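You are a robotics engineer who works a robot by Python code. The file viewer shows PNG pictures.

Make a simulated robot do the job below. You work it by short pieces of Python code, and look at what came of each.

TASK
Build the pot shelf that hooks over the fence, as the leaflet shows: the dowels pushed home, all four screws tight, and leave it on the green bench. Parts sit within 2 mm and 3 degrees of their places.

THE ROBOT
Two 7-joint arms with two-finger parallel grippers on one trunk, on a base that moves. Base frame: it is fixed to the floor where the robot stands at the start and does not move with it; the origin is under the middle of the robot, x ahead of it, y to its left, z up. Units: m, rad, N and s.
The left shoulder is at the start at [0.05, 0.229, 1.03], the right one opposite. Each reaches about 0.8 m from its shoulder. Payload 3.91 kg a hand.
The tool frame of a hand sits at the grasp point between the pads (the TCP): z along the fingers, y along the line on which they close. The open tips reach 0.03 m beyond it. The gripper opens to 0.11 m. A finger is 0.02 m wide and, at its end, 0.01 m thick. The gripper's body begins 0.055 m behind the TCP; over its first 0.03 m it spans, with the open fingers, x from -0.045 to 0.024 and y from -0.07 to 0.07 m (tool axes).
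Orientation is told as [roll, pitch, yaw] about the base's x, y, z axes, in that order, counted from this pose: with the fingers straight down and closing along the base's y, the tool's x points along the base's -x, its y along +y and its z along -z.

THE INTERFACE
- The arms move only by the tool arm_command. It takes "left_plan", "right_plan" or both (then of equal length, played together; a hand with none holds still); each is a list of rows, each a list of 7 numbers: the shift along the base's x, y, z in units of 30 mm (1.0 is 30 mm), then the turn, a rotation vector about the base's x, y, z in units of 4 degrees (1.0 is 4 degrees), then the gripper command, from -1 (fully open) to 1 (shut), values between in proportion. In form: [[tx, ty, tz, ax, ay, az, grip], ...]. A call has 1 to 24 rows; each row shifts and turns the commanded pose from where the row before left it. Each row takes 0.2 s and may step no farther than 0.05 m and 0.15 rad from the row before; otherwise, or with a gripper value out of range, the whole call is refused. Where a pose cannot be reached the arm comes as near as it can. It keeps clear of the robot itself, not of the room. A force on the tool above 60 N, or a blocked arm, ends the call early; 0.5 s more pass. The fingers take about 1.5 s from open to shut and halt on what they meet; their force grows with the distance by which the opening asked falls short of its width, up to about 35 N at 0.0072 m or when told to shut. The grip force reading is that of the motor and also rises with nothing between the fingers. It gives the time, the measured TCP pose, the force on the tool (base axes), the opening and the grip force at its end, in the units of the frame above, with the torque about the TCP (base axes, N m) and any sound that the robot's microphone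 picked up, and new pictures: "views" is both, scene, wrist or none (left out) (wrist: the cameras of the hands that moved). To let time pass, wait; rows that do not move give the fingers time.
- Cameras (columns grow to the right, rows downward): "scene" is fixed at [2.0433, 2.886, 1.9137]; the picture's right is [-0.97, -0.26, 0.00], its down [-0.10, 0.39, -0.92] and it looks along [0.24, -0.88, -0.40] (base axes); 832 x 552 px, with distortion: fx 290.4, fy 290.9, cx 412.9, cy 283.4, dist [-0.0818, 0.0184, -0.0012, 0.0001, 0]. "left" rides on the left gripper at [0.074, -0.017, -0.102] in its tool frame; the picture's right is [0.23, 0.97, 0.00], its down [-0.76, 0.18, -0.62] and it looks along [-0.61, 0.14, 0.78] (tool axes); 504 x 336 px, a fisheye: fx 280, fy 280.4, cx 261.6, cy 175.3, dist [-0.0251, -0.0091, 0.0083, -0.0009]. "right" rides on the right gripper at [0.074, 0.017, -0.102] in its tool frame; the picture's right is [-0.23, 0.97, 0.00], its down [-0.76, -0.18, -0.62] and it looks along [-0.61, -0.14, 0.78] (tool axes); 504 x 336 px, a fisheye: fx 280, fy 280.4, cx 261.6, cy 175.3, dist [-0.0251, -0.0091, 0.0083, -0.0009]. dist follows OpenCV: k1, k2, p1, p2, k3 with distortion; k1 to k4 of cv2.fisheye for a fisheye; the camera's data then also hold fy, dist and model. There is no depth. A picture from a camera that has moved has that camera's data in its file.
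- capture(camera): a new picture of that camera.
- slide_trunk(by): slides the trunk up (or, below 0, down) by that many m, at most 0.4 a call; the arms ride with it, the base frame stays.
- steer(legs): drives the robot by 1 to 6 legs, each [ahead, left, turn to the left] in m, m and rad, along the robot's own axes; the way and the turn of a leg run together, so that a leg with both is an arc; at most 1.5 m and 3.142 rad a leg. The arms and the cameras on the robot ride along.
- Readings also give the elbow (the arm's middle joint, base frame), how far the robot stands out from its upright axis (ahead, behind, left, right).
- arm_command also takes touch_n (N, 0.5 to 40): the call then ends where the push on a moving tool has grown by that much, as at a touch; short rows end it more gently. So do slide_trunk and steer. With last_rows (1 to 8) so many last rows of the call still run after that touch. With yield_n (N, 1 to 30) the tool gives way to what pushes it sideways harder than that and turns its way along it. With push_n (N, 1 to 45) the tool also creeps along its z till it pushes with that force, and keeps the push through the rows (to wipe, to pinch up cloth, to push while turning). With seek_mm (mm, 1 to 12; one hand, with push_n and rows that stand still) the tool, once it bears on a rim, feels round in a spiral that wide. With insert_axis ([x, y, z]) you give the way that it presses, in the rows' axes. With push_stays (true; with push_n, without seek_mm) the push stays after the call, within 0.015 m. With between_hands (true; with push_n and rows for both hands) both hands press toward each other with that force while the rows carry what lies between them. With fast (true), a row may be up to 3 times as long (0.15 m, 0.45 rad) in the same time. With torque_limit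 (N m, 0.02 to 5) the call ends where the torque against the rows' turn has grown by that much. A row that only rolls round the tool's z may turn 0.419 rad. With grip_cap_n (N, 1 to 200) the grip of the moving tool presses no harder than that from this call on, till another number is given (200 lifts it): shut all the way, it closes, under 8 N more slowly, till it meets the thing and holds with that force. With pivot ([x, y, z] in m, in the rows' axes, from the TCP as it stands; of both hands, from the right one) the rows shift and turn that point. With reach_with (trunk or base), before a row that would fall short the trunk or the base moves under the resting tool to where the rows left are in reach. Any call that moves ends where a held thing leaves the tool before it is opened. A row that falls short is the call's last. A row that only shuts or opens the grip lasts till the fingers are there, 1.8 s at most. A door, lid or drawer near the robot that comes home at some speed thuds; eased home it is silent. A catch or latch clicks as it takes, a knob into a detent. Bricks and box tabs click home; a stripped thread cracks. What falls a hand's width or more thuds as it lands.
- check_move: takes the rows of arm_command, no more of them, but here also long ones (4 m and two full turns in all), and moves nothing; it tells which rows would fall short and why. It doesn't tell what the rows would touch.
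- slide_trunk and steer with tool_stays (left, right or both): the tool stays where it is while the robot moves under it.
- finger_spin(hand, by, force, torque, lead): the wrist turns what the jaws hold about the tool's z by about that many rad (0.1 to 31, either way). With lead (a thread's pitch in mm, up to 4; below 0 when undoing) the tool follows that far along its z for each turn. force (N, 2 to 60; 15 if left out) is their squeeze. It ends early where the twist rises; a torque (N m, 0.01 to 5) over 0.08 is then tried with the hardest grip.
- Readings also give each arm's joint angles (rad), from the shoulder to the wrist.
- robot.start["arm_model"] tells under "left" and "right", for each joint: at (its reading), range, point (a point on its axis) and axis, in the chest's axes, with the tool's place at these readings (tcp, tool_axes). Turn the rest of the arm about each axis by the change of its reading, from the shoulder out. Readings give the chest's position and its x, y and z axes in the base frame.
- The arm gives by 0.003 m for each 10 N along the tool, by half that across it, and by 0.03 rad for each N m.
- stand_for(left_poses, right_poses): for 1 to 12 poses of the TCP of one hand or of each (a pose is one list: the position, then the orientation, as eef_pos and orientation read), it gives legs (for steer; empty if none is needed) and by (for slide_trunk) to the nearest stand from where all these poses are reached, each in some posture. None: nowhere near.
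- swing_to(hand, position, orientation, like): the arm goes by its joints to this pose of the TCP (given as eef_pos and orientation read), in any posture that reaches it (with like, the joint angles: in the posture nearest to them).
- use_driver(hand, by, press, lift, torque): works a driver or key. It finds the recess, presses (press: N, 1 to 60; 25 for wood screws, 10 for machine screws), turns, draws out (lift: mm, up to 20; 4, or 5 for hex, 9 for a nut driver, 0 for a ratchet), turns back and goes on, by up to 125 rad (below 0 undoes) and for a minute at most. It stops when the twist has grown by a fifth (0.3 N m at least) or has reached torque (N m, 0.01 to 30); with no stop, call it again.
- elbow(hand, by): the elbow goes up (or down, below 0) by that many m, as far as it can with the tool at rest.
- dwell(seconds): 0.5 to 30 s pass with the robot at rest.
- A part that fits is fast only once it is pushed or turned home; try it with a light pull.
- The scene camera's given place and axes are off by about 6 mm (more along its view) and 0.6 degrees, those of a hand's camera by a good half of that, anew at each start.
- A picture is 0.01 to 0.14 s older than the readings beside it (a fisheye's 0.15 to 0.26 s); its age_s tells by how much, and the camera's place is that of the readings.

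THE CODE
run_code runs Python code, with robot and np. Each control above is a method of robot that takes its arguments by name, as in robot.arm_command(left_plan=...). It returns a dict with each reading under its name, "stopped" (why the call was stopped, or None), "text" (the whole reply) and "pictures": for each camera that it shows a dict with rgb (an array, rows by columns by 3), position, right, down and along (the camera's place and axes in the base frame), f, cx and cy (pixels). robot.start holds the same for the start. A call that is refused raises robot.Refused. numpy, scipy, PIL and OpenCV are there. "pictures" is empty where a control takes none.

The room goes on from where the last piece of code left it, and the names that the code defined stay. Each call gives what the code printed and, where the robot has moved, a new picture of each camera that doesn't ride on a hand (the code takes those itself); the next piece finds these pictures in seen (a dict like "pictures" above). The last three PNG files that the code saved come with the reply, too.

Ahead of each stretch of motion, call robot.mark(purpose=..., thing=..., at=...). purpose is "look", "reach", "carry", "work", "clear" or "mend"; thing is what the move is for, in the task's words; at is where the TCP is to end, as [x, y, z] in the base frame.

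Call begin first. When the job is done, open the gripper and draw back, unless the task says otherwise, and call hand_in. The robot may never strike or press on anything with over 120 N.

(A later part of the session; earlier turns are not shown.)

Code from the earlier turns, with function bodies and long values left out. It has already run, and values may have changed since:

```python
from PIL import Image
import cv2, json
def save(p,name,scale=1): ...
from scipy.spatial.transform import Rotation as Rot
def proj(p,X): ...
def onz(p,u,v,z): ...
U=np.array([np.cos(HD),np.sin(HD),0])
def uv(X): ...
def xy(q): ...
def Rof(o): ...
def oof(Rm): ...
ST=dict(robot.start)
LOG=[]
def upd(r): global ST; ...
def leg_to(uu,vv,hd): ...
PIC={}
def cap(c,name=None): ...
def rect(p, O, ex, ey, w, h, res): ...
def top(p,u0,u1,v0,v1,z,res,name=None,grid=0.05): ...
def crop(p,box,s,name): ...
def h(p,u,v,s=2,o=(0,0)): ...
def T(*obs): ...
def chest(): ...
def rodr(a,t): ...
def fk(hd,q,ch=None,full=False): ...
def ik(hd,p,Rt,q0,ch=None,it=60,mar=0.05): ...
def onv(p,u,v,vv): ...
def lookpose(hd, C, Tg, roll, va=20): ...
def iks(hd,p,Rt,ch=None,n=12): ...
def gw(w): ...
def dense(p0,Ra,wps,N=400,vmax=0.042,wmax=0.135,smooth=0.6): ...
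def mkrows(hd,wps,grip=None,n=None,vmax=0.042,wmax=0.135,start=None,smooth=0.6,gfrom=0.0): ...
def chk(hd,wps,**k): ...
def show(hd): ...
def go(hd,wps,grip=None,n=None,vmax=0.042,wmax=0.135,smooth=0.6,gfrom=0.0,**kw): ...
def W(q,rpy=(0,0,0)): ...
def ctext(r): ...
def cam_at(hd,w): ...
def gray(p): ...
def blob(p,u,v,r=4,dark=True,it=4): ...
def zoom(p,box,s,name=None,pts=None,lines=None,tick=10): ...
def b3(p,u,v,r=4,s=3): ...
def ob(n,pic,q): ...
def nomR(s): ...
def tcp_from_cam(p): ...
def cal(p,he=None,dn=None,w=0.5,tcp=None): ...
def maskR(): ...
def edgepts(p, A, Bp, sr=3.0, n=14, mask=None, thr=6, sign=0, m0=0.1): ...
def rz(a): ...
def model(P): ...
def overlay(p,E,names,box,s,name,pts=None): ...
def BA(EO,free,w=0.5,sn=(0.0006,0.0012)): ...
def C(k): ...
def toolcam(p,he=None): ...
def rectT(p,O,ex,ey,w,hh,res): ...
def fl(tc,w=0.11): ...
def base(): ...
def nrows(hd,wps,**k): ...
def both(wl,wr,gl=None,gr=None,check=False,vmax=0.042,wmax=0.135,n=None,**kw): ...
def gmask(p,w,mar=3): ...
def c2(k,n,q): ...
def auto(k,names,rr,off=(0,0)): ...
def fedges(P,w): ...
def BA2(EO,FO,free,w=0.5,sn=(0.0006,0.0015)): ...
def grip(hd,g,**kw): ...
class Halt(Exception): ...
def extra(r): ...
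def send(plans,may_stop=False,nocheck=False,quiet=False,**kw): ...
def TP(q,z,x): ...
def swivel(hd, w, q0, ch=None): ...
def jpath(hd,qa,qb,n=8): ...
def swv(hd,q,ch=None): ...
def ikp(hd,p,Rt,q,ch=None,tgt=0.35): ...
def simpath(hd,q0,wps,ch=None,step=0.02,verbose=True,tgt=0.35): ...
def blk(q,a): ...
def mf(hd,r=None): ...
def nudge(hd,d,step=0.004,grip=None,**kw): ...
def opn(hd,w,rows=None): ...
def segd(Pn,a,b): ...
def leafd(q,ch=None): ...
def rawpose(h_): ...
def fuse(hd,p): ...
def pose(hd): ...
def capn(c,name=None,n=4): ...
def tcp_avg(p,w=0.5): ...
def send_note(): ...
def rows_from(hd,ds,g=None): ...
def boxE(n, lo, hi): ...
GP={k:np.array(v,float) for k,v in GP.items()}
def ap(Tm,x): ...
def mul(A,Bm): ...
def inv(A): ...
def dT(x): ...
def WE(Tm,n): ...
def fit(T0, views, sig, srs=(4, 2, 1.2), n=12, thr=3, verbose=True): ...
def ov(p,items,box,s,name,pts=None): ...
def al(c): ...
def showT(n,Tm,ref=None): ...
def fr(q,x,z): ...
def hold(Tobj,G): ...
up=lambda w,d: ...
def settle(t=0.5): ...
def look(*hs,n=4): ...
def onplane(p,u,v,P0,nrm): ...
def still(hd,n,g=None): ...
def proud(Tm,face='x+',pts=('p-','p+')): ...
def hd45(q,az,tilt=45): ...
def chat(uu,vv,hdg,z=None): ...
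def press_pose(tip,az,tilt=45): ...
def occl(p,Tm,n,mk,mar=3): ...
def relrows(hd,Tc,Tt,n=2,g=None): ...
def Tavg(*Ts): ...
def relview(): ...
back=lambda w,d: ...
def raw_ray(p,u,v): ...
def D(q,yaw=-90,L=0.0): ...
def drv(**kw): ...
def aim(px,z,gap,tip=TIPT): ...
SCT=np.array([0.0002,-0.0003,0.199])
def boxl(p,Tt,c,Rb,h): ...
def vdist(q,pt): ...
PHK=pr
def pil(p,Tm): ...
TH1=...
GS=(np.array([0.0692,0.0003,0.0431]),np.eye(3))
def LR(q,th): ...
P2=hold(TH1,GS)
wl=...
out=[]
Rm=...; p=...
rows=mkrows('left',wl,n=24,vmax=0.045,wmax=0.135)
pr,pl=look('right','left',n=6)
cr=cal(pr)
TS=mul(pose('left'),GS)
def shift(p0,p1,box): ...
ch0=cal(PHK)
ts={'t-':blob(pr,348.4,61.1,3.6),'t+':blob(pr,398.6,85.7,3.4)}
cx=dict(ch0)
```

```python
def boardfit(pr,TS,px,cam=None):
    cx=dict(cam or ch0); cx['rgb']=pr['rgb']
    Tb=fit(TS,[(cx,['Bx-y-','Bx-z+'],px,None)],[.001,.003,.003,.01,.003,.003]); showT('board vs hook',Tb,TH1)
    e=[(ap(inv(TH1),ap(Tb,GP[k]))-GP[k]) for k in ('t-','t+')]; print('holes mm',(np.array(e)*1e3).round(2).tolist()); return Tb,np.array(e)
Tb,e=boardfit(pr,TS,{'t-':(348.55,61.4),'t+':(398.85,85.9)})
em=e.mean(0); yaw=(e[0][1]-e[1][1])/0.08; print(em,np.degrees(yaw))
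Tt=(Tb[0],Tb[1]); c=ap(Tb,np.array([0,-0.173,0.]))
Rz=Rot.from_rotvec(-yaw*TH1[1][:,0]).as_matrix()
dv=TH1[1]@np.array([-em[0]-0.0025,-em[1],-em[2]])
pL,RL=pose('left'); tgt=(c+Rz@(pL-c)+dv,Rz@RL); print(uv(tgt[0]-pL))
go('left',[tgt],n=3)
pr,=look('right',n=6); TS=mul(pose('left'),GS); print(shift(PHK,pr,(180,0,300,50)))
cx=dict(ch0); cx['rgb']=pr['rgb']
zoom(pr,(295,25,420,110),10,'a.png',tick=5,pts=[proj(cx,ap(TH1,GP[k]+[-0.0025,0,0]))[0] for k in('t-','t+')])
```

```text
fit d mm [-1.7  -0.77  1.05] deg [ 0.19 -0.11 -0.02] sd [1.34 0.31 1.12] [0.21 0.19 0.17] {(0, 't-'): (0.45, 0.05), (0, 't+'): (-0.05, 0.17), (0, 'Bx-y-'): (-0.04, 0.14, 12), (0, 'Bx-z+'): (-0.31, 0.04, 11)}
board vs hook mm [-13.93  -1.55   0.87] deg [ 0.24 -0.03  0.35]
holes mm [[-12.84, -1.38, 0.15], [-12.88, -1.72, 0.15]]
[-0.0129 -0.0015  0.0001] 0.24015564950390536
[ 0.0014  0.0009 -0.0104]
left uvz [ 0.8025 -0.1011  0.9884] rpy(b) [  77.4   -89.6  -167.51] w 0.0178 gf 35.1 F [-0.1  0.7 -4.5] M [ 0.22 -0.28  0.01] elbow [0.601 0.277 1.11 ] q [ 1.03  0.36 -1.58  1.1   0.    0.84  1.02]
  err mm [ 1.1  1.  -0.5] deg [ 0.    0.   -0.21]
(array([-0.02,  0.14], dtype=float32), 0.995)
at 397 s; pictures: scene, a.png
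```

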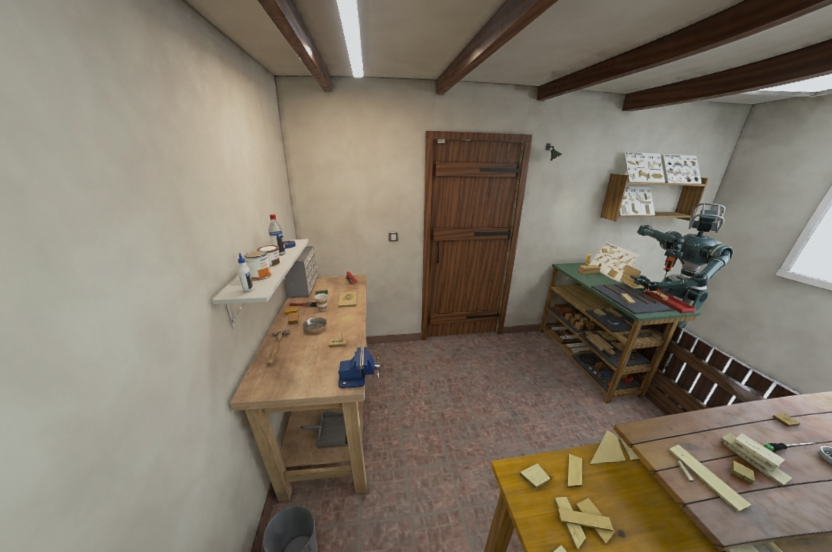

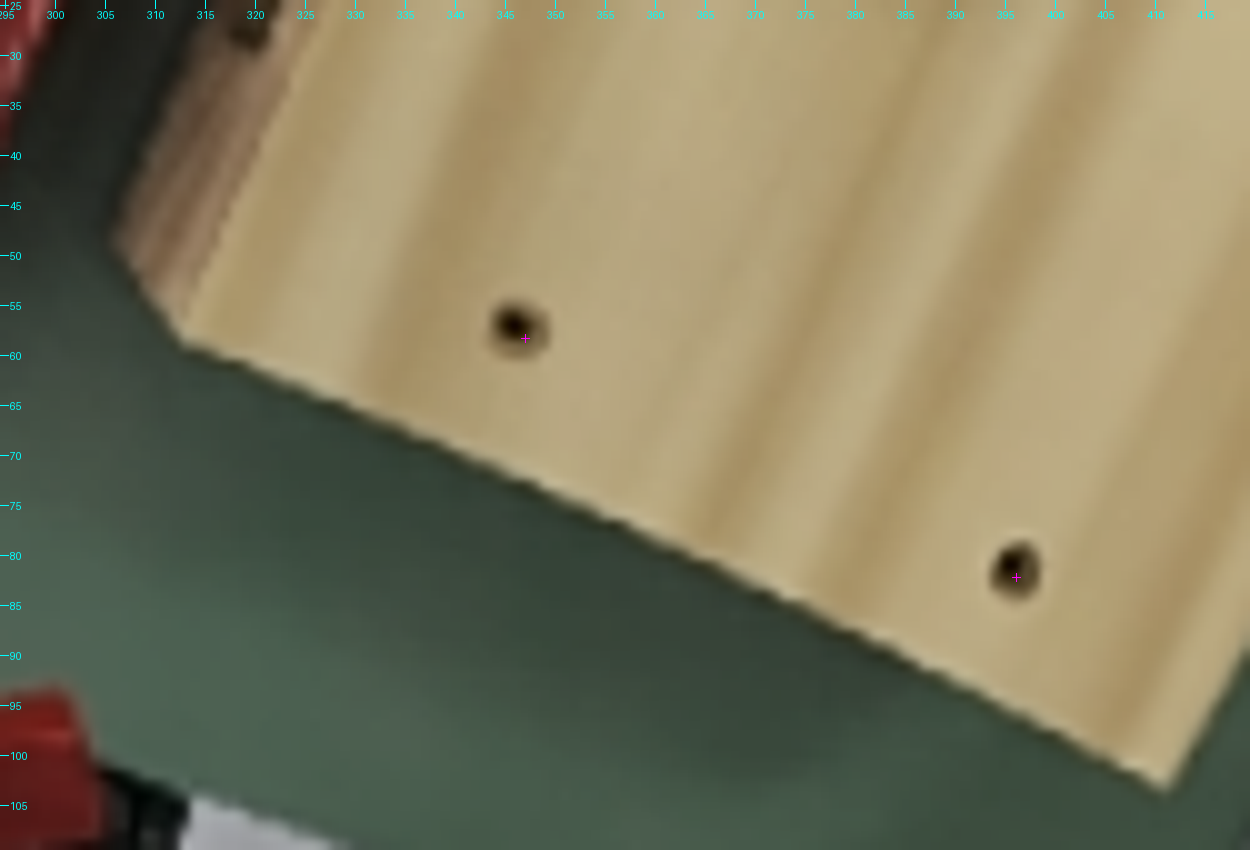

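```python
Tb,e=boardfit(pr,TS,{'t-':(346.45,57.6),'t+':(396.1,81.6)})
for dz in (0,-0.001,-0.002,-0.003):
    print(dz,[(ap(inv(TH1),onz(cx,*q,uv(TH1[0])[2]-dz))-GP[k]).round(4).tolist() for k,q in (('t-',(346.45,57.6)),('t+',(396.1,81.6)))])
showT('TS',TS,TH1)
ov(cx,[(TH1,['Hx-z-','Hy-z-','Px+z-','Py-z-','Hy+z-']),(Tb,['Bx+z-','Bx-z-','By-z-'])],(298,10,338,66),20,'a.png')
```

```text
fit d mm [-2.06 -1.12  2.02] deg [ 0.19 -0.11 -0.03] sd [1.51 0.32 1.21] [0.22 0.19 0.17] {(0, 't-'): (0.46, 0.07), (0, 't+'): (-0.06, 0.24), (0, 'Bx-y-'): (-0.08, 0.1, 12), (0, 'Bx-z+'): (-0.34, 0.07, 11)}
board vs hook mm [-3.5   0.59  0.09] deg [ 0.19 -0.03  0.32]
holes mm [[-2.52, 0.72, -0.49], [-2.57, 0.45, -0.49]]
0 [[-0.0, 0.0003, -0.0001], [-0.0001, 0.0005, 0.001]]
-0.001 [[-0.001, 0.0004, -0.0005], [-0.0011, 0.0006, 0.0004]]
-0.002 [[-0.002, 0.0005, -0.0009], [-0.0021, 0.0007, -0.0003]]
-0.003 [[-0.003, 0.0006, -0.0013], [-0.0031, 0.0009, -0.0009]]
TS mm [-1.45  1.72 -1.93] deg [0.   0.08 0.35]
at 397 s; pictures: a.png
```

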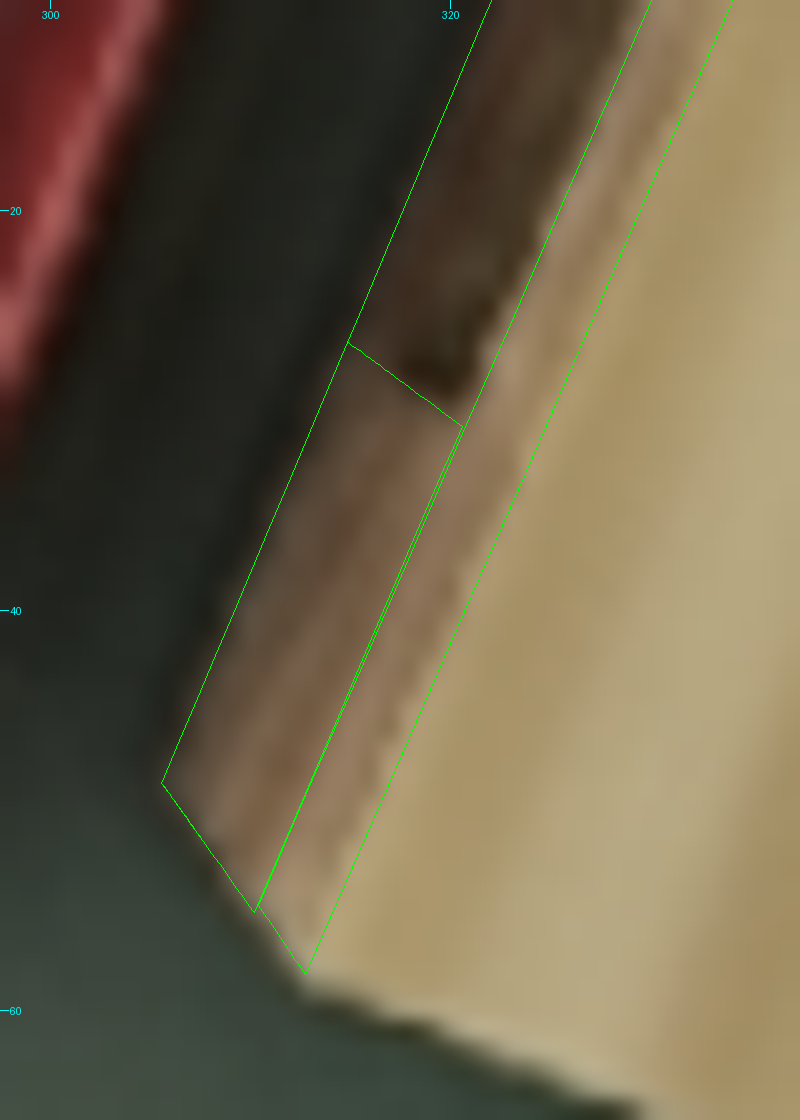

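```python
def fm(h='left'):
    r=upd(robot.dwell(seconds=0.6)); F=uv(np.array(r[h+'_mean force'])); M=uv(np.array(r[h+'_moment'])); print(h,'F',F.round(2),'M',M.round(2)); return F,M
print([(np.round(uv(np.array(L['left_wrist_force'])),1).tolist(),np.round(uv(np.array(L['left_moment'])),2).tolist(),L.get('left_mean force')) for L in LOG[-4:]])
send({'left':rows_from('left',[(-0.0005,-0.0006,-0.0008),(0,0,-0.0015),(0,0,-0.0007)])})
pr,=look('right',n=6); TS=mul(pose('left'),GS); print(shift(PHK,pr,(180,0,300,50))); show('left'); print(uv(np.array(ST['left_mean force'])))
cx=dict(ch0); cx['rgb']=pr['rgb']
zoom(pr,(295,25,420,110),10,'a.png',tick=5,pts=[proj(cx,ap(TH1,GP[k]))[0] for k in('t-','t+')])
```

```text
[([0.9, 0.1, -5.2], [0.23, -0.28, -0.04], None), ([-0.2, -0.1, -4.5], [0.22, -0.22, -0.02], [-0.28, -0.3, -5.19]), ([-0.1, 0.7, -4.5], [0.22, -0.28, 0.01], None), ([0.2, 0.1, -6.0], [0.21, -0.21, -0.02], [0.35, 0.08, -4.45])]
left uvz [ 0.8032 -0.1023  0.9866] rpy(b) [-18.64 -89.77 -71.44] w 0.0178 gf 35.2 F [ 0.1  0.7 -3.6] M [ 0.24 -0.07  0.  ] elbow [0.602 0.274 1.112] q [ 1.03  0.35 -1.58  1.09  0.    0.84  1.02]
(array([-0.03,  0.14], dtype=float32), 0.995)
left uvz [ 0.8028 -0.1023  0.9866] rpy(b) [-25.65 -89.79 -64.46] w 0.0178 gf 35.1 F [ 1.2 -0.2 -2.4] M [ 0.24 -0.04  0.  ] elbow [0.6   0.272 1.108] q [ 1.03  0.35 -1.58  1.09  0.    0.84  1.02]
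[ 0.4207 -0.1351 -3.62  ]
at 398 s; pictures: scene, a.png
```

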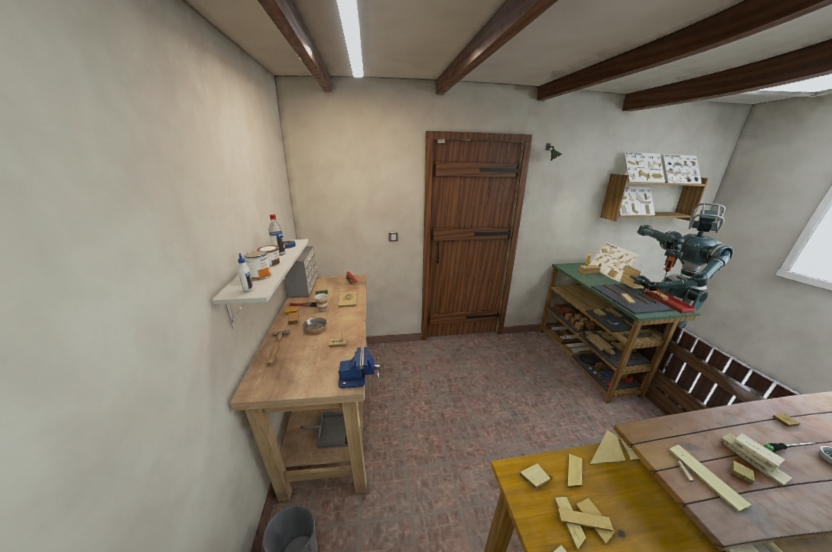

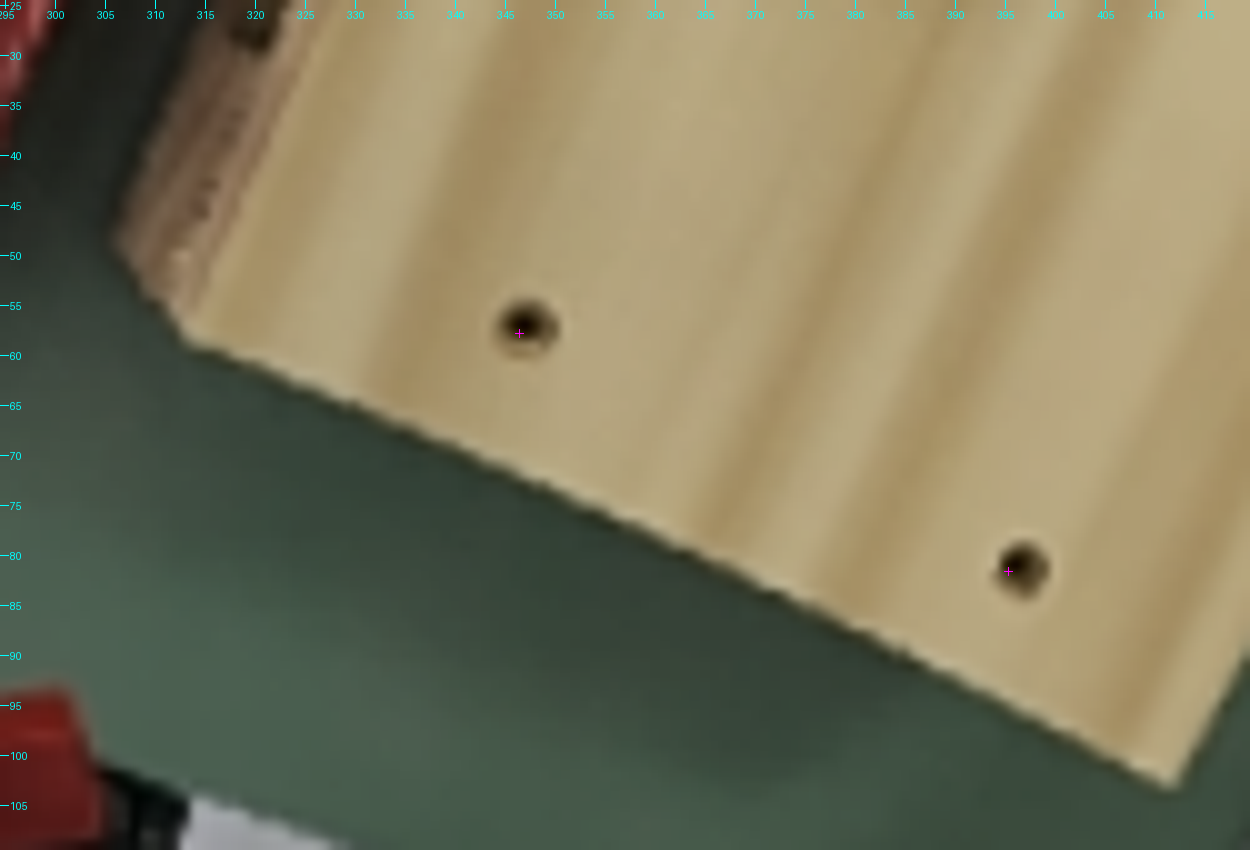

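```python
def restfit(pr,px):
    cx=dict(ch0); cx['rgb']=pr['rgb']
    Tb=fit(TH1,[(cx,['Bx-y-','Bx-z+'],px,None)],[1e-5,.003,.003,.01,1e-5,1e-5]); 
    e=np.array([(ap(inv(TH1),ap(Tb,GP[k]))-GP[k]) for k in ('t-','t+')]); print('holes mm',(e*1e3).round(2).tolist()); return Tb,e
Tb,e=restfit(pr,{'t-':(347.2,57.4),'t+':(396.8,81.5)})
print([(ap(inv(TH1),onz(cx,*q,uv(TH1[0])[2]))-GP[k]).round(4).tolist() for k,q in (('t-',(347.2,57.4)),('t+',(396.8,81.5)))])
a=zoom(PHK,(298,10,338,66),16,tick=5); b=zoom(pr,(298,10,338,66),16,tick=5)
Wd=Image.new('RGB',(1280,896)); Wd.paste(a,(0,0)); Wd.paste(b,(640,0)); Wd.save('a.png')
```

```text
fit d mm [-0.    0.77  2.5 ] deg [ 0.23 -0.   -0.  ] sd [0.01 0.26 0.62] [0.22 0.   0.  ] {(0, 't-'): (0.76, 0.32), (0, 't+'): (-0.24, 0.25), (0, 'Bx-y-'): (-0.2, 0.13, 12), (0, 'Bx-z+'): (-0.38, 0.1, 11)}
holes mm [[-0.0, 0.93, 1.8], [-0.0, 0.61, 1.79]]
[[-0.0, 0.0009, 0.0007], [-0.0001, 0.0011, 0.0019]]
at 398 s; pictures: a.png
```

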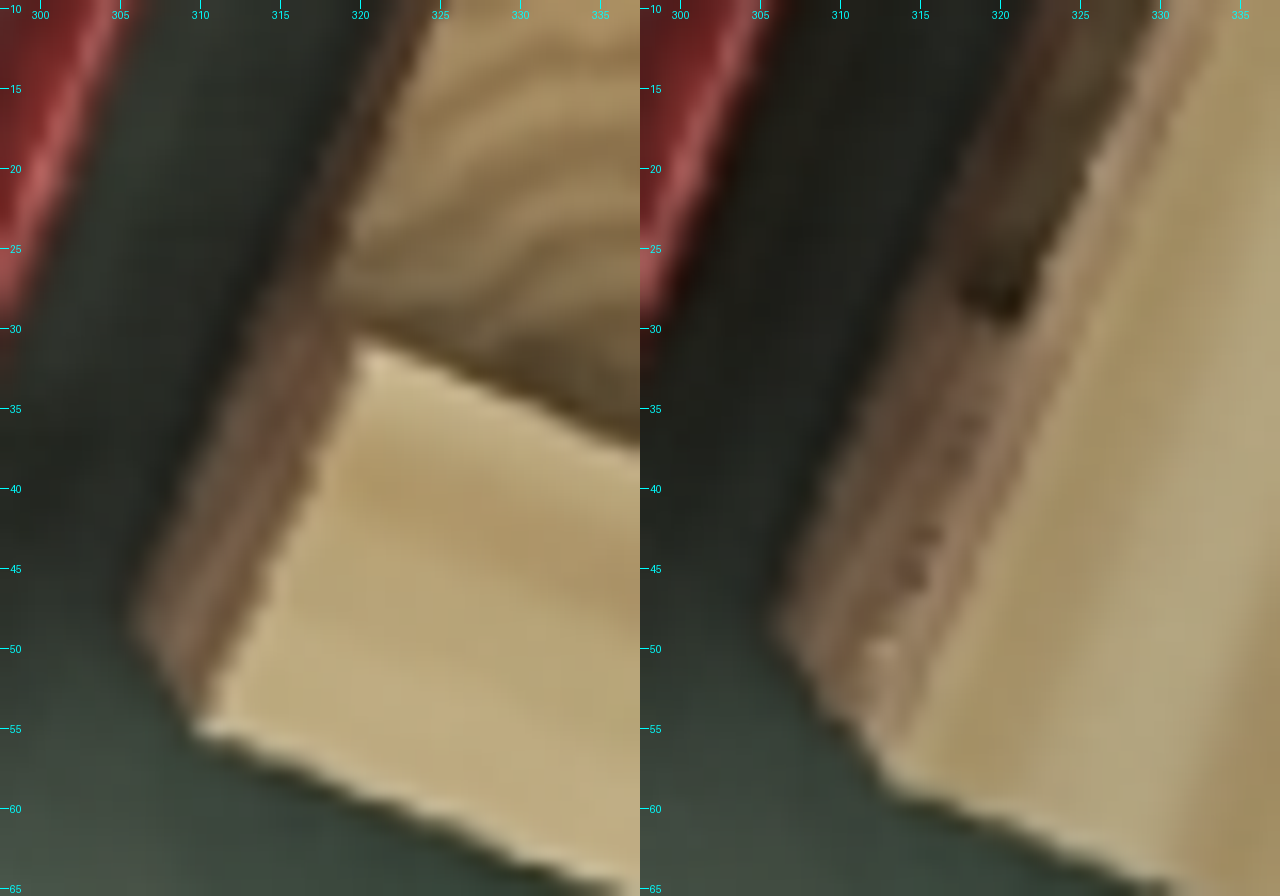

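```python
send({'left':rows_from('left',[(-0.0008,0.0008,0.0),(0,0,0)])})
pr,=look('right',n=6); TS=mul(pose('left'),GS); print(shift(PHK,pr,(180,0,300,50))); show('left'); print(uv(np.array(ST['left_mean force'])))
cx=dict(ch0); cx['rgb']=pr['rgb']
a=zoom(pr,(335,48,405,92),12,tick=5,pts=[proj(cx,ap(TH1,GP[k]))[0] for k in('t-','t+')]); b=zoom(pr,(298,20,338,64),12,tick=5)
Wd=Image.new('RGB',(1320,528)); Wd.paste(a,(0,0)); Wd.paste(b,(840,0)); Wd.save('a.png')
Tb,e=restfit(pr,{})
```

```text
left uvz [ 0.801  -0.1021  0.986 ] rpy(b) [-34.42 -89.82 -55.62] w 0.0178 gf 34.5 F [ 0.8  0.1 -2.9] M [ 0.27 -0.01 -0.02] elbow [0.6   0.272 1.108] q [ 1.03  0.35 -1.58  1.09  0.    0.84  1.02]
(array([-0.04,  0.11], dtype=float32), 0.996)
left uvz [ 0.8009 -0.1021  0.986 ] rpy(b) [-37.41 -89.8  -52.7 ] w 0.0178 gf 35.4 F [ 0.6 -0.2 -3.4] M [ 0.25 -0.03  0.03] elbow [0.6   0.272 1.108] q [ 1.03  0.35 -1.58  1.09  0.    0.84  1.02]
[ 0.8179  0.033  -2.64  ]
fit d mm [-0.   -0.31  2.34] deg [-0.04 -0.   -0.  ] sd [0.01 0.33 0.63] [0.28 0.   0.  ] {(0, 'Bx-y-'): (-0.0, 0.06, 12), (0, 'Bx-z+'): (-0.02, 0.03, 11)}
holes mm [[-0.0, -0.34, 2.47], [-0.0, -0.28, 2.47]]
at 399 s; pictures: scene, a.png
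```

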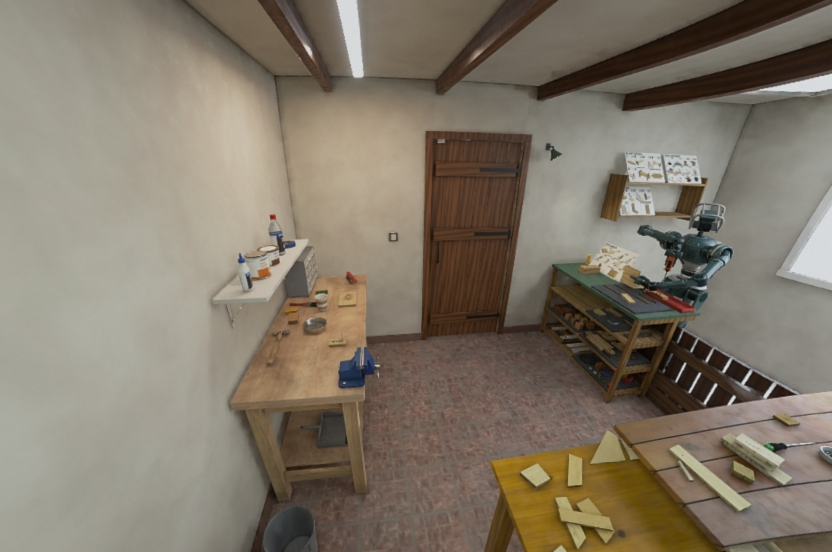

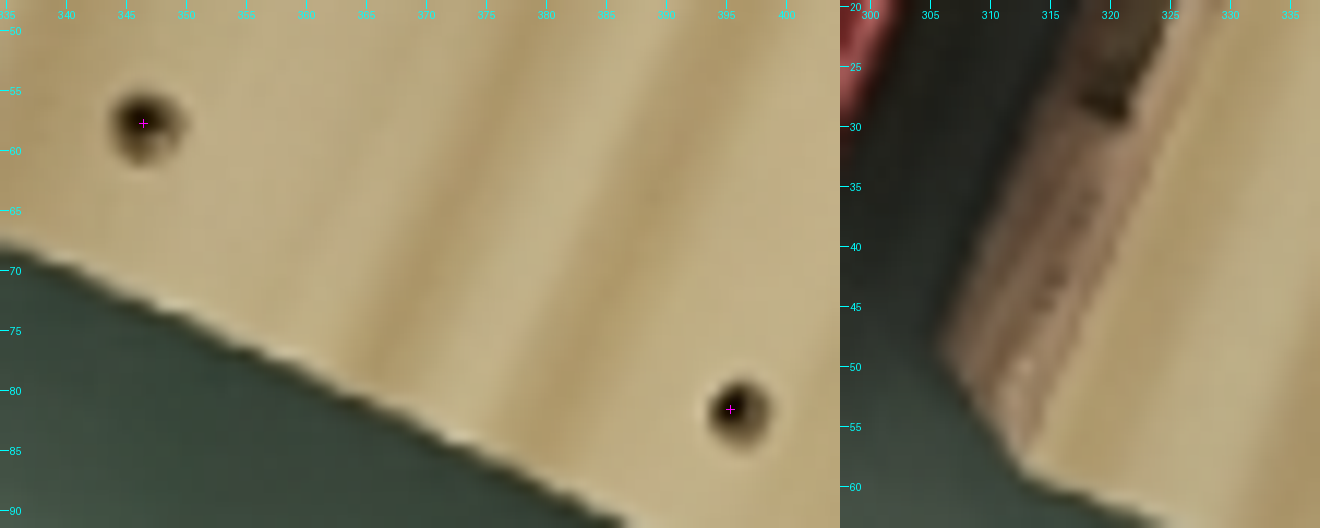

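```python
pL,RL=pose('left'); c=xy((0.63,-0.066,0.900)); Rz=Rot.from_rotvec(U*np.radians(0.55)).as_matrix()
tl=(c+Rz@(pL-c),Rz@RL); print(uv(tl[0]-pL))
hm=uv(ap(TH1,GP['t-'])); print(hm)
wr=[W((0.615,-0.06,1.148),(0,0,-130)),W((hm[0],hm[1],0.918+0.199+0.013),(0,0,-115))]
robot.mark(purpose='carry',thing='first hook screw',at=list(map(float,wr[-1][0])))
both([tl],wr,n=7)
pr,=look('right',n=6); cr=cal(pr); TS=mul(pose('left'),GS); showT('TS',TS,TH1); show('left')
ov(cr,[(TH1,['t+','t-'])],(180,0,400,140),6,'a.png'); zoom(pr,(215,10,290,80),12,'b.png',tick=5)
```

```text
[ 0.     -0.0008 -0.0004]
[ 0.6285 -0.1059  0.9177]
left uvz [ 0.8011 -0.1023  0.9858] rpy(b) [-13.13 -89.23 -76.92] w 0.0178 gf 34.8 F [ 0.1 -0.7 -1.5] M [0.29 0.19 0.06] elbow [0.6   0.275 1.112] q [ 1.03  0.36 -1.59  1.1   0.    0.83  1.03]
right uvz [ 0.628  -0.1078  1.132 ] rpy(b) [  -0.17    0.27 -114.74] w 0.0418 gf 30.8 F [-0.2 -0.4 -3. ] M [0.01 0.02 0.02] elbow [ 0.626 -0.409  1.313] q [ 1.76  0.52 -1.55  2.14 -1.38  1.57  0.49]
  err left [0.2 0.6 0.2] [0.04 0.05 0.06]
  err right [-0.6 -1.9  2. ] [0.32 0.04 0.26]
TS mm [ 1.61 -0.3  -1.69] deg [-0.04  0.65 -0.17]
left uvz [ 0.8011 -0.1022  0.9858] rpy(b) [-13.26 -89.33 -76.79] w 0.0178 gf 35.2 F [ 1.9 -0.9 -1.2] M [0.29 0.15 0.04] elbow [0.6   0.275 1.112] q [ 1.03  0.36 -1.59  1.1   0.    0.83  1.03]
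at 402 s; pictures: scene, a.png, b.png
```

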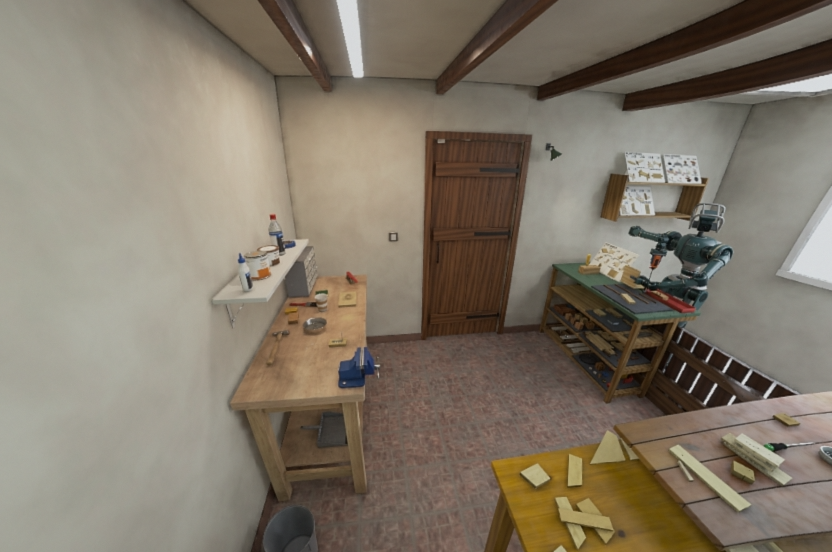

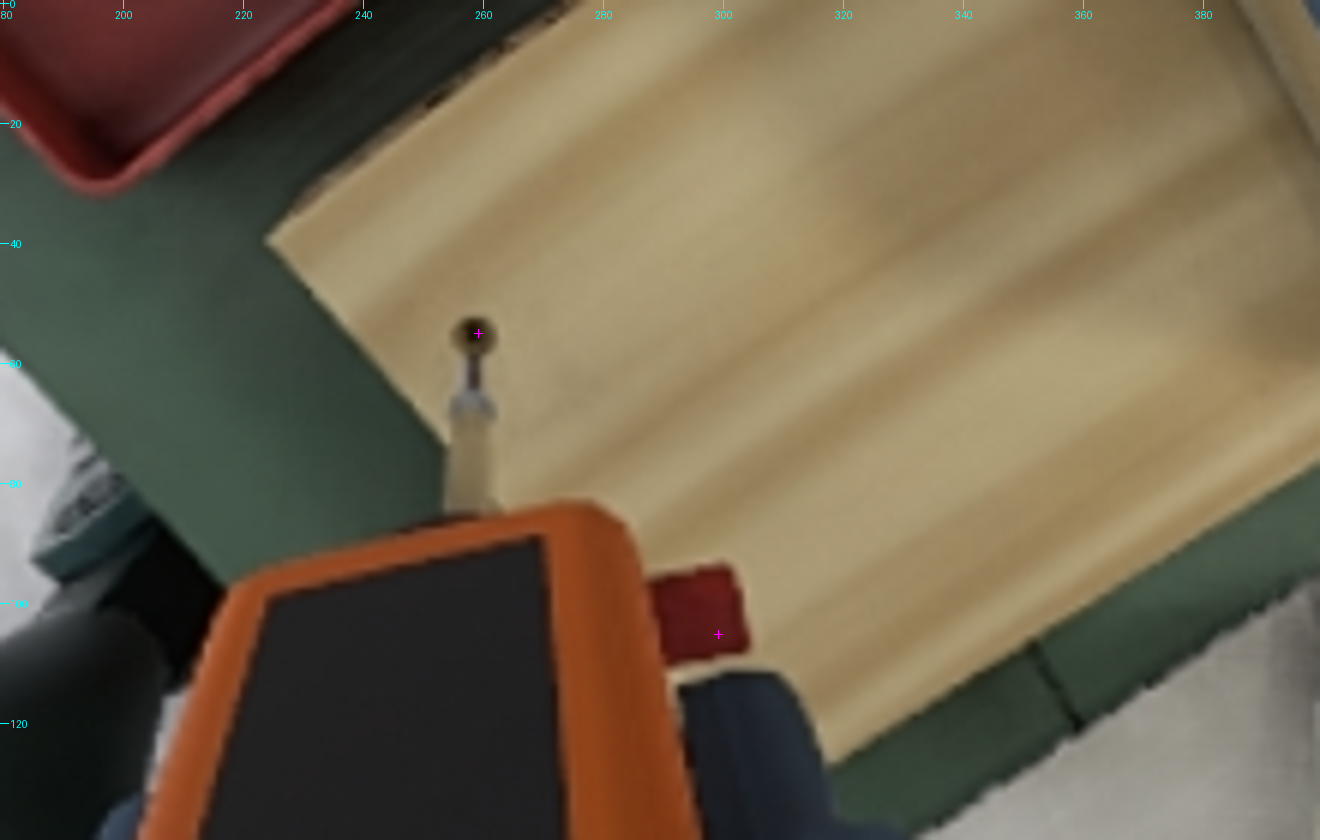

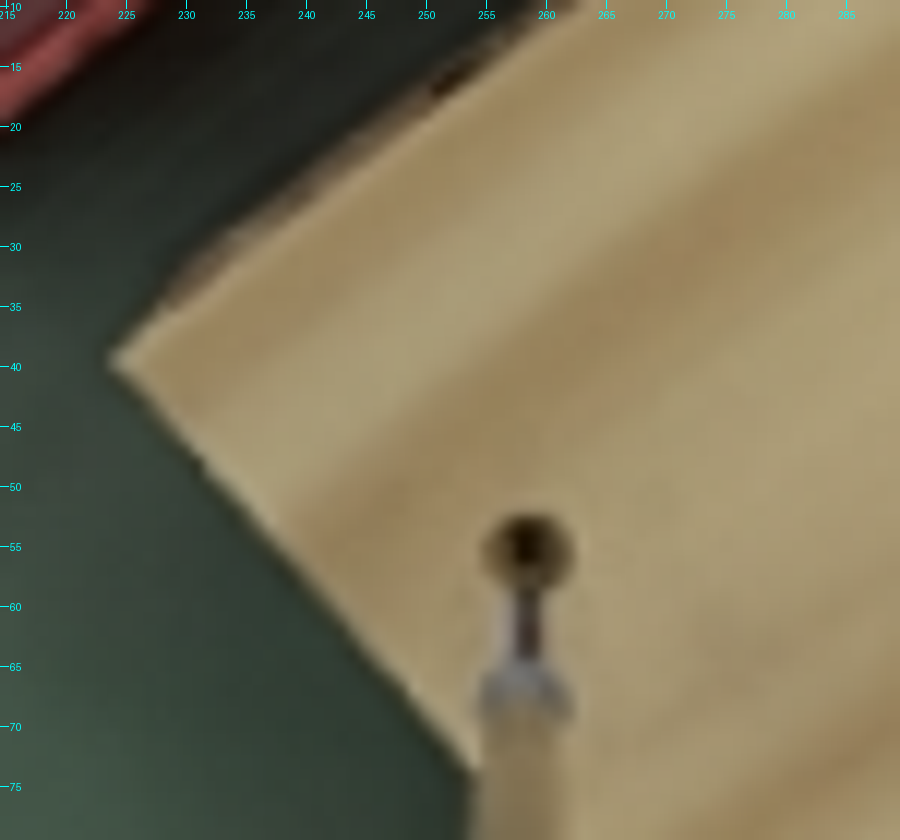

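```python
Tb=fit(TH1,[(cr,['Bx-y-','Bx-z+','Bx-z-'],{'t-':(258.5,55.5)},None)],[.001,.003,.003,.01,.005,.005]); showT('board',Tb,TH1)
print((ap(inv(TH1),ap(Tb,GP['t-']))-GP['t-']).round(4))
a=ov(cr,[(Tb,['Px+z-','Py-z-','Hy+z-','Bx-z-','By-z-','Bx-y-'])],(215,0,275,50),14,None); b=zoom(pr,(215,0,275,50),14,tick=5)
Wd=Image.new('RGB',(1680,700)); Wd.paste(a,(0,0)); Wd.paste(b,(840,0)); Wd.save('a.png')
```

```text
fit d mm [-0.19 -0.86 -0.34] deg [-0.05 -0.03 -0.04] sd [0.84 0.38 0.78] [0.26 0.27 0.26] {(0, 't-'): (0.04, 0.04), (0, 'Bx-y-'): (0.01, 0.18, 6), (0, 'Bx-z+'): (-0.05, 0.09, 10), (0, 'Bx-z-'): (0.0, 0.08, 4)}
board mm [-0.19 -0.86 -0.34] deg [-0.05 -0.03 -0.04]
[-0.0003 -0.0009 -0.0002]
at 402 s; pictures: a.png
```

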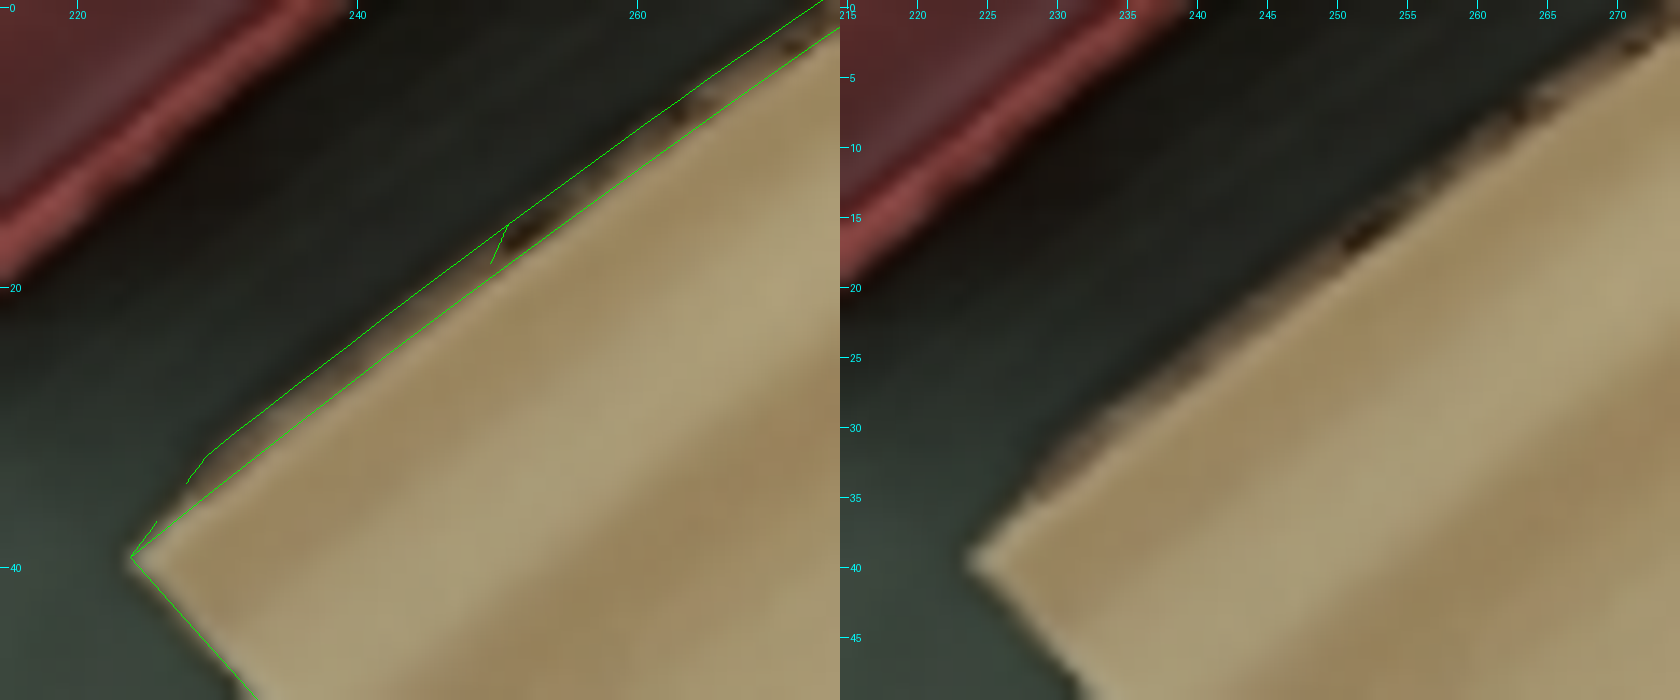

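```python
d=aim((258.5,55.5),0.918,0.007,SCT)
p,Rm=pose('right')
robot.mark(purpose='work',thing='first hook screw',at=list(map(float,p+xy(d)+np.array([0,0,-0.042]))))
nudge('right',d,step=0.004)
r=drv(by=120,press=25,lift=15)
pr,=look('right'); cr=cal(pr)
zoom(pr,(215,10,290,85),12,'b.png',tick=5); save(pr,'r.png',2)
```

```text
target [ 0.6276 -0.1057  0.918 ] tip [ 0.6271 -0.1058  0.9319] move [ 0.0005  0.0001 -0.0069]
right uvz [ 0.6283 -0.1066  1.1249] rpy(b) [  -0.12    0.3  -114.84] w 0.0418 gf 30.6 F [ 0.7  0.9 -3.8] M [-0.06  0.04  0.  ] elbow [ 0.626 -0.406  1.311] q [ 1.74  0.52 -1.56  2.14 -1.4   1.56  0.5 ]
stopped: the bit has found no recess
['turned: 0.0']
right uvz [ 0.628  -0.1058  1.1002] rpy(b) [  -0.64    0.08 -114.87] w 0.0418 gf 30.8 F [-0.1  0.3 -4.3] M [-0.02 -0.02  0.  ] elbow [ 0.629 -0.408  1.292] q [ 1.68  0.51 -1.58  2.14 -1.46  1.55  0.5 ]
left uvz [ 0.8008 -0.103   0.9868] rpy(b) [-27.88 -89.31 -62.  ] w 0.0178 gf 35.0 F [ 0.1  0.5 -1.2] M [0.3  0.26 0.02] elbow [0.602 0.276 1.11 ] q [ 1.03  0.36 -1.59  1.11  0.    0.82  1.03]
at 472 s; pictures: scene, b.png, r.png
```

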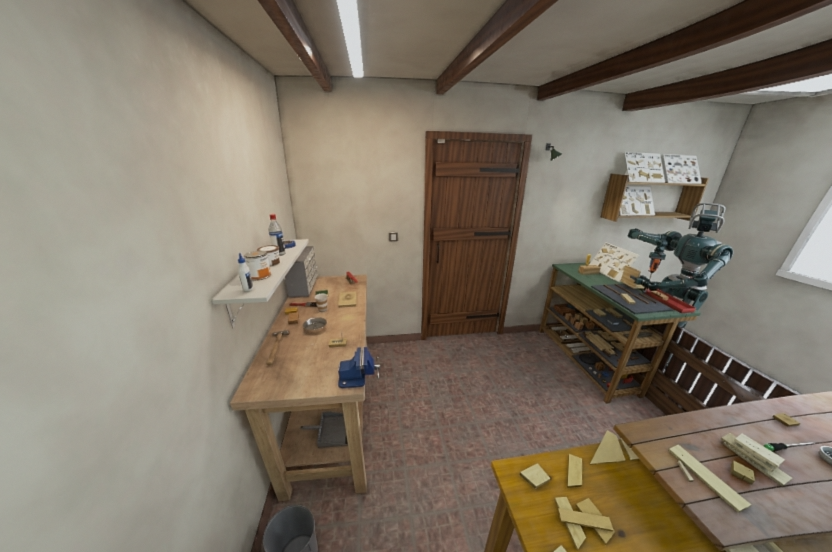

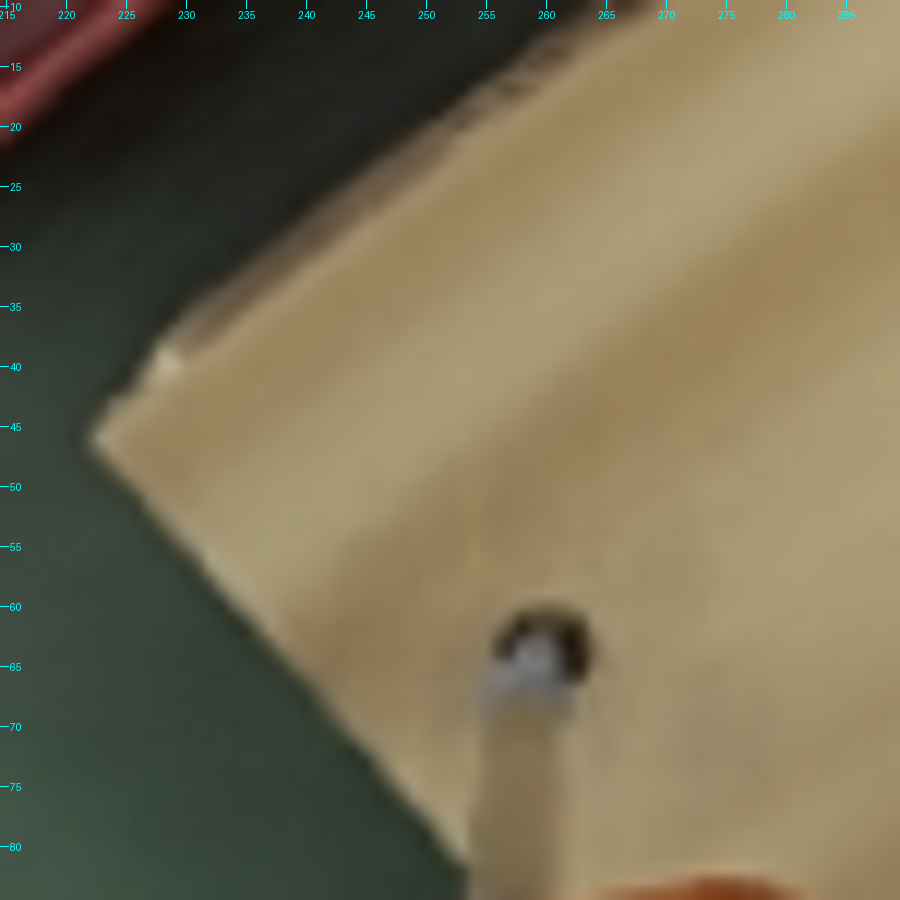

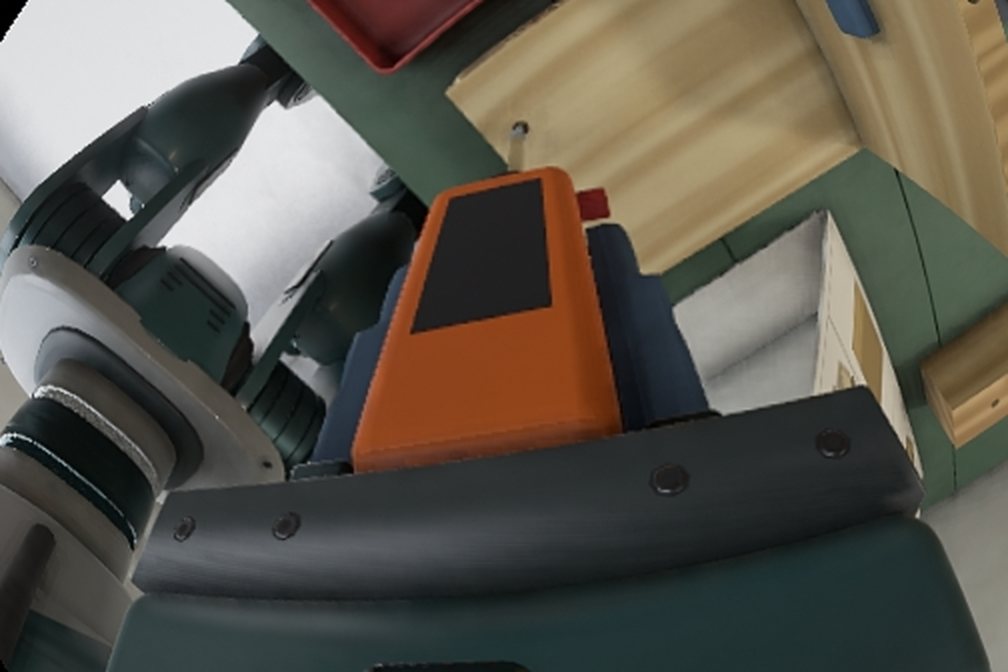

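```python
PB0=PIC[[k for k in PIC if k.startswith('R')][-2]]
pr=capn('right','RF0',12); cr=cal(pr)
Tb=fit(TH1,[(cr,['Bx-y-','Bx-z+','Bx-z-'],{},None)],[.0005,.003,.003,.01,.003,.003]); showT('board',Tb,TH1)
print((ap(inv(TH1),ap(Tb,GP['t-']))-GP['t-']).round(4), proj(cr,ap(Tb,GP['t-'])))
ed=['Px+z-','Hx-z-','Hy-z-','Hy+z-','Py+z-','Px-z-']
a=ov(cr,[(TH1,ed),(Tb,['Bx-z-','By-z-','Bx-y-'])],(212,5,272,55),14,None); b=zoom(pr,(212,5,272,55),14,tick=5)
Wd=Image.new('RGB',(1680,700)); Wd.paste(a,(0,0)); Wd.paste(b,(840,0)); Wd.save('a.png')
TS=mul(pose('left'),GS); showT('TS',TS,TH1)
p,Rm=pose('right'); print('screw tip',(ap(inv(TH1),p+Rm@SCT)-GP['h-']).round(4))
print(LOG[-2]['text'][-400:])
```

```text
fit d mm [-0.1  -1.95  0.16] deg [ 0.18 -0.02 -0.04] sd [0.49 0.46 0.71] [0.32 0.17 0.17] {(0, 'Bx-y-'): (-0.03, 0.19, 6), (0, 'Bx-z+'): (-0.05, 0.54, 10), (0, 'Bx-z-'): (0.47, 1.0, 2)}
board mm [-0.1  -1.95  0.16] deg [ 0.18 -0.02 -0.04]
[-0.0002 -0.0018 -0.0004] [[259.0246  63.0082]]
TS mm [ 0.57 -0.73 -0.68] deg [-0.16  0.56 -0.32]
screw tip [-0.0015 -0.0025 -0.0016]
 [1.676, 0.511, -1.583, 2.145, -1.464, 1.548, 0.504]
right_elbow: [0.7387, -0.1294, 1.2923]
trunk travel left (down, up): [-0.484, 0.019]
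robot x, y, heading: [0.2921, 0.0749, 0.408]
stands out: [0.559, 0.295, 0.382, 0.418]
chest position: [0.2939, 0.0739, 1.2634]
chest axes: [[0.9172, 0.3984, -0.0003], [-0.3984, 0.9172, 0.0001], [0.0003, 0.0, 1.0]]
turned: 0.0
stopped: the bit has found no recess
at 472 s; pictures: a.png
```

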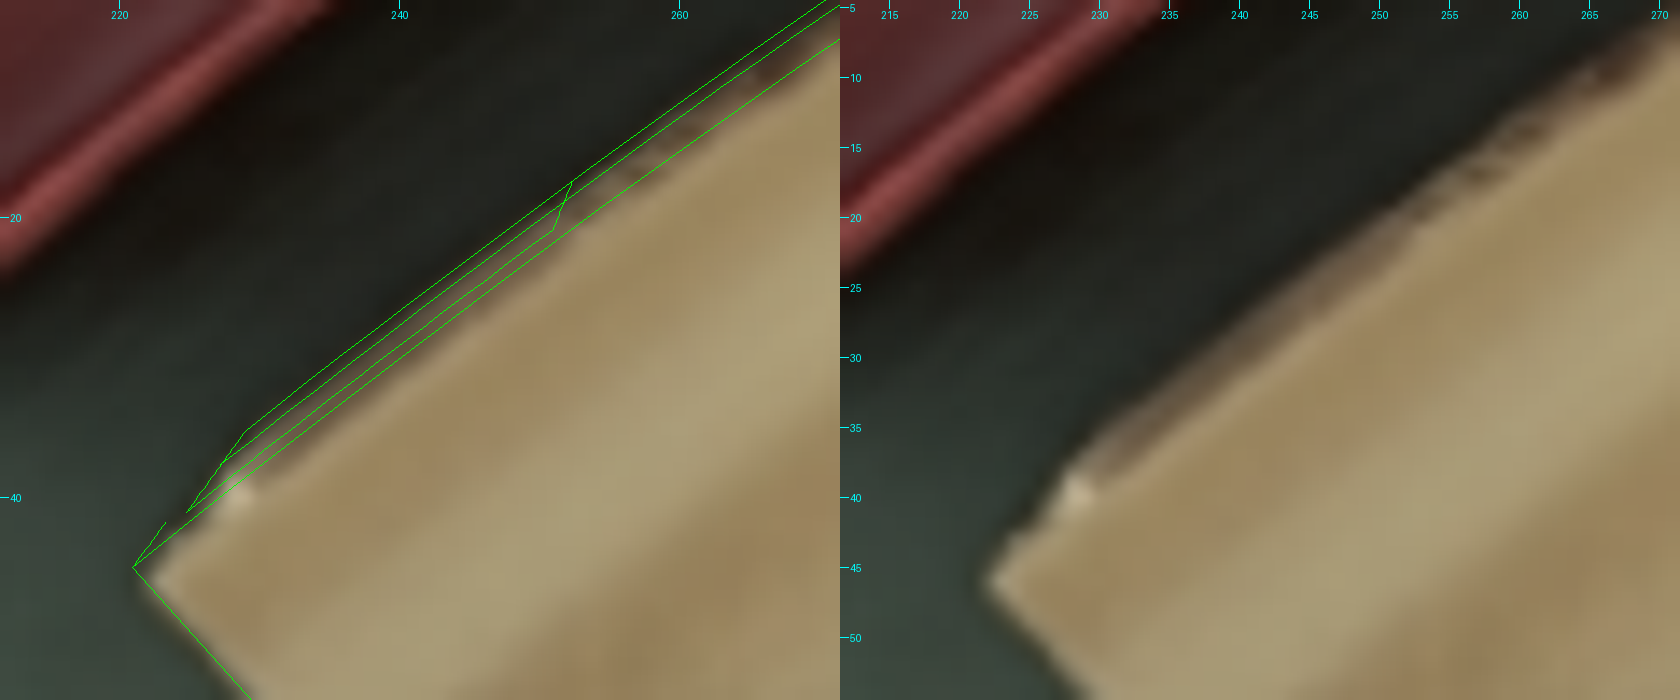

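```python
from scipy.ndimage import map_coordinates
import matplotlib
print([k for k in PIC][-6:])
```

```text
Traceback (most recent call last):
  File "code118", line 3, in <module>
    import matplotlib
ModuleNotFoundError: No module named 'matplotlib'
at 472 s; pictures: none, as the robot has not moved
```

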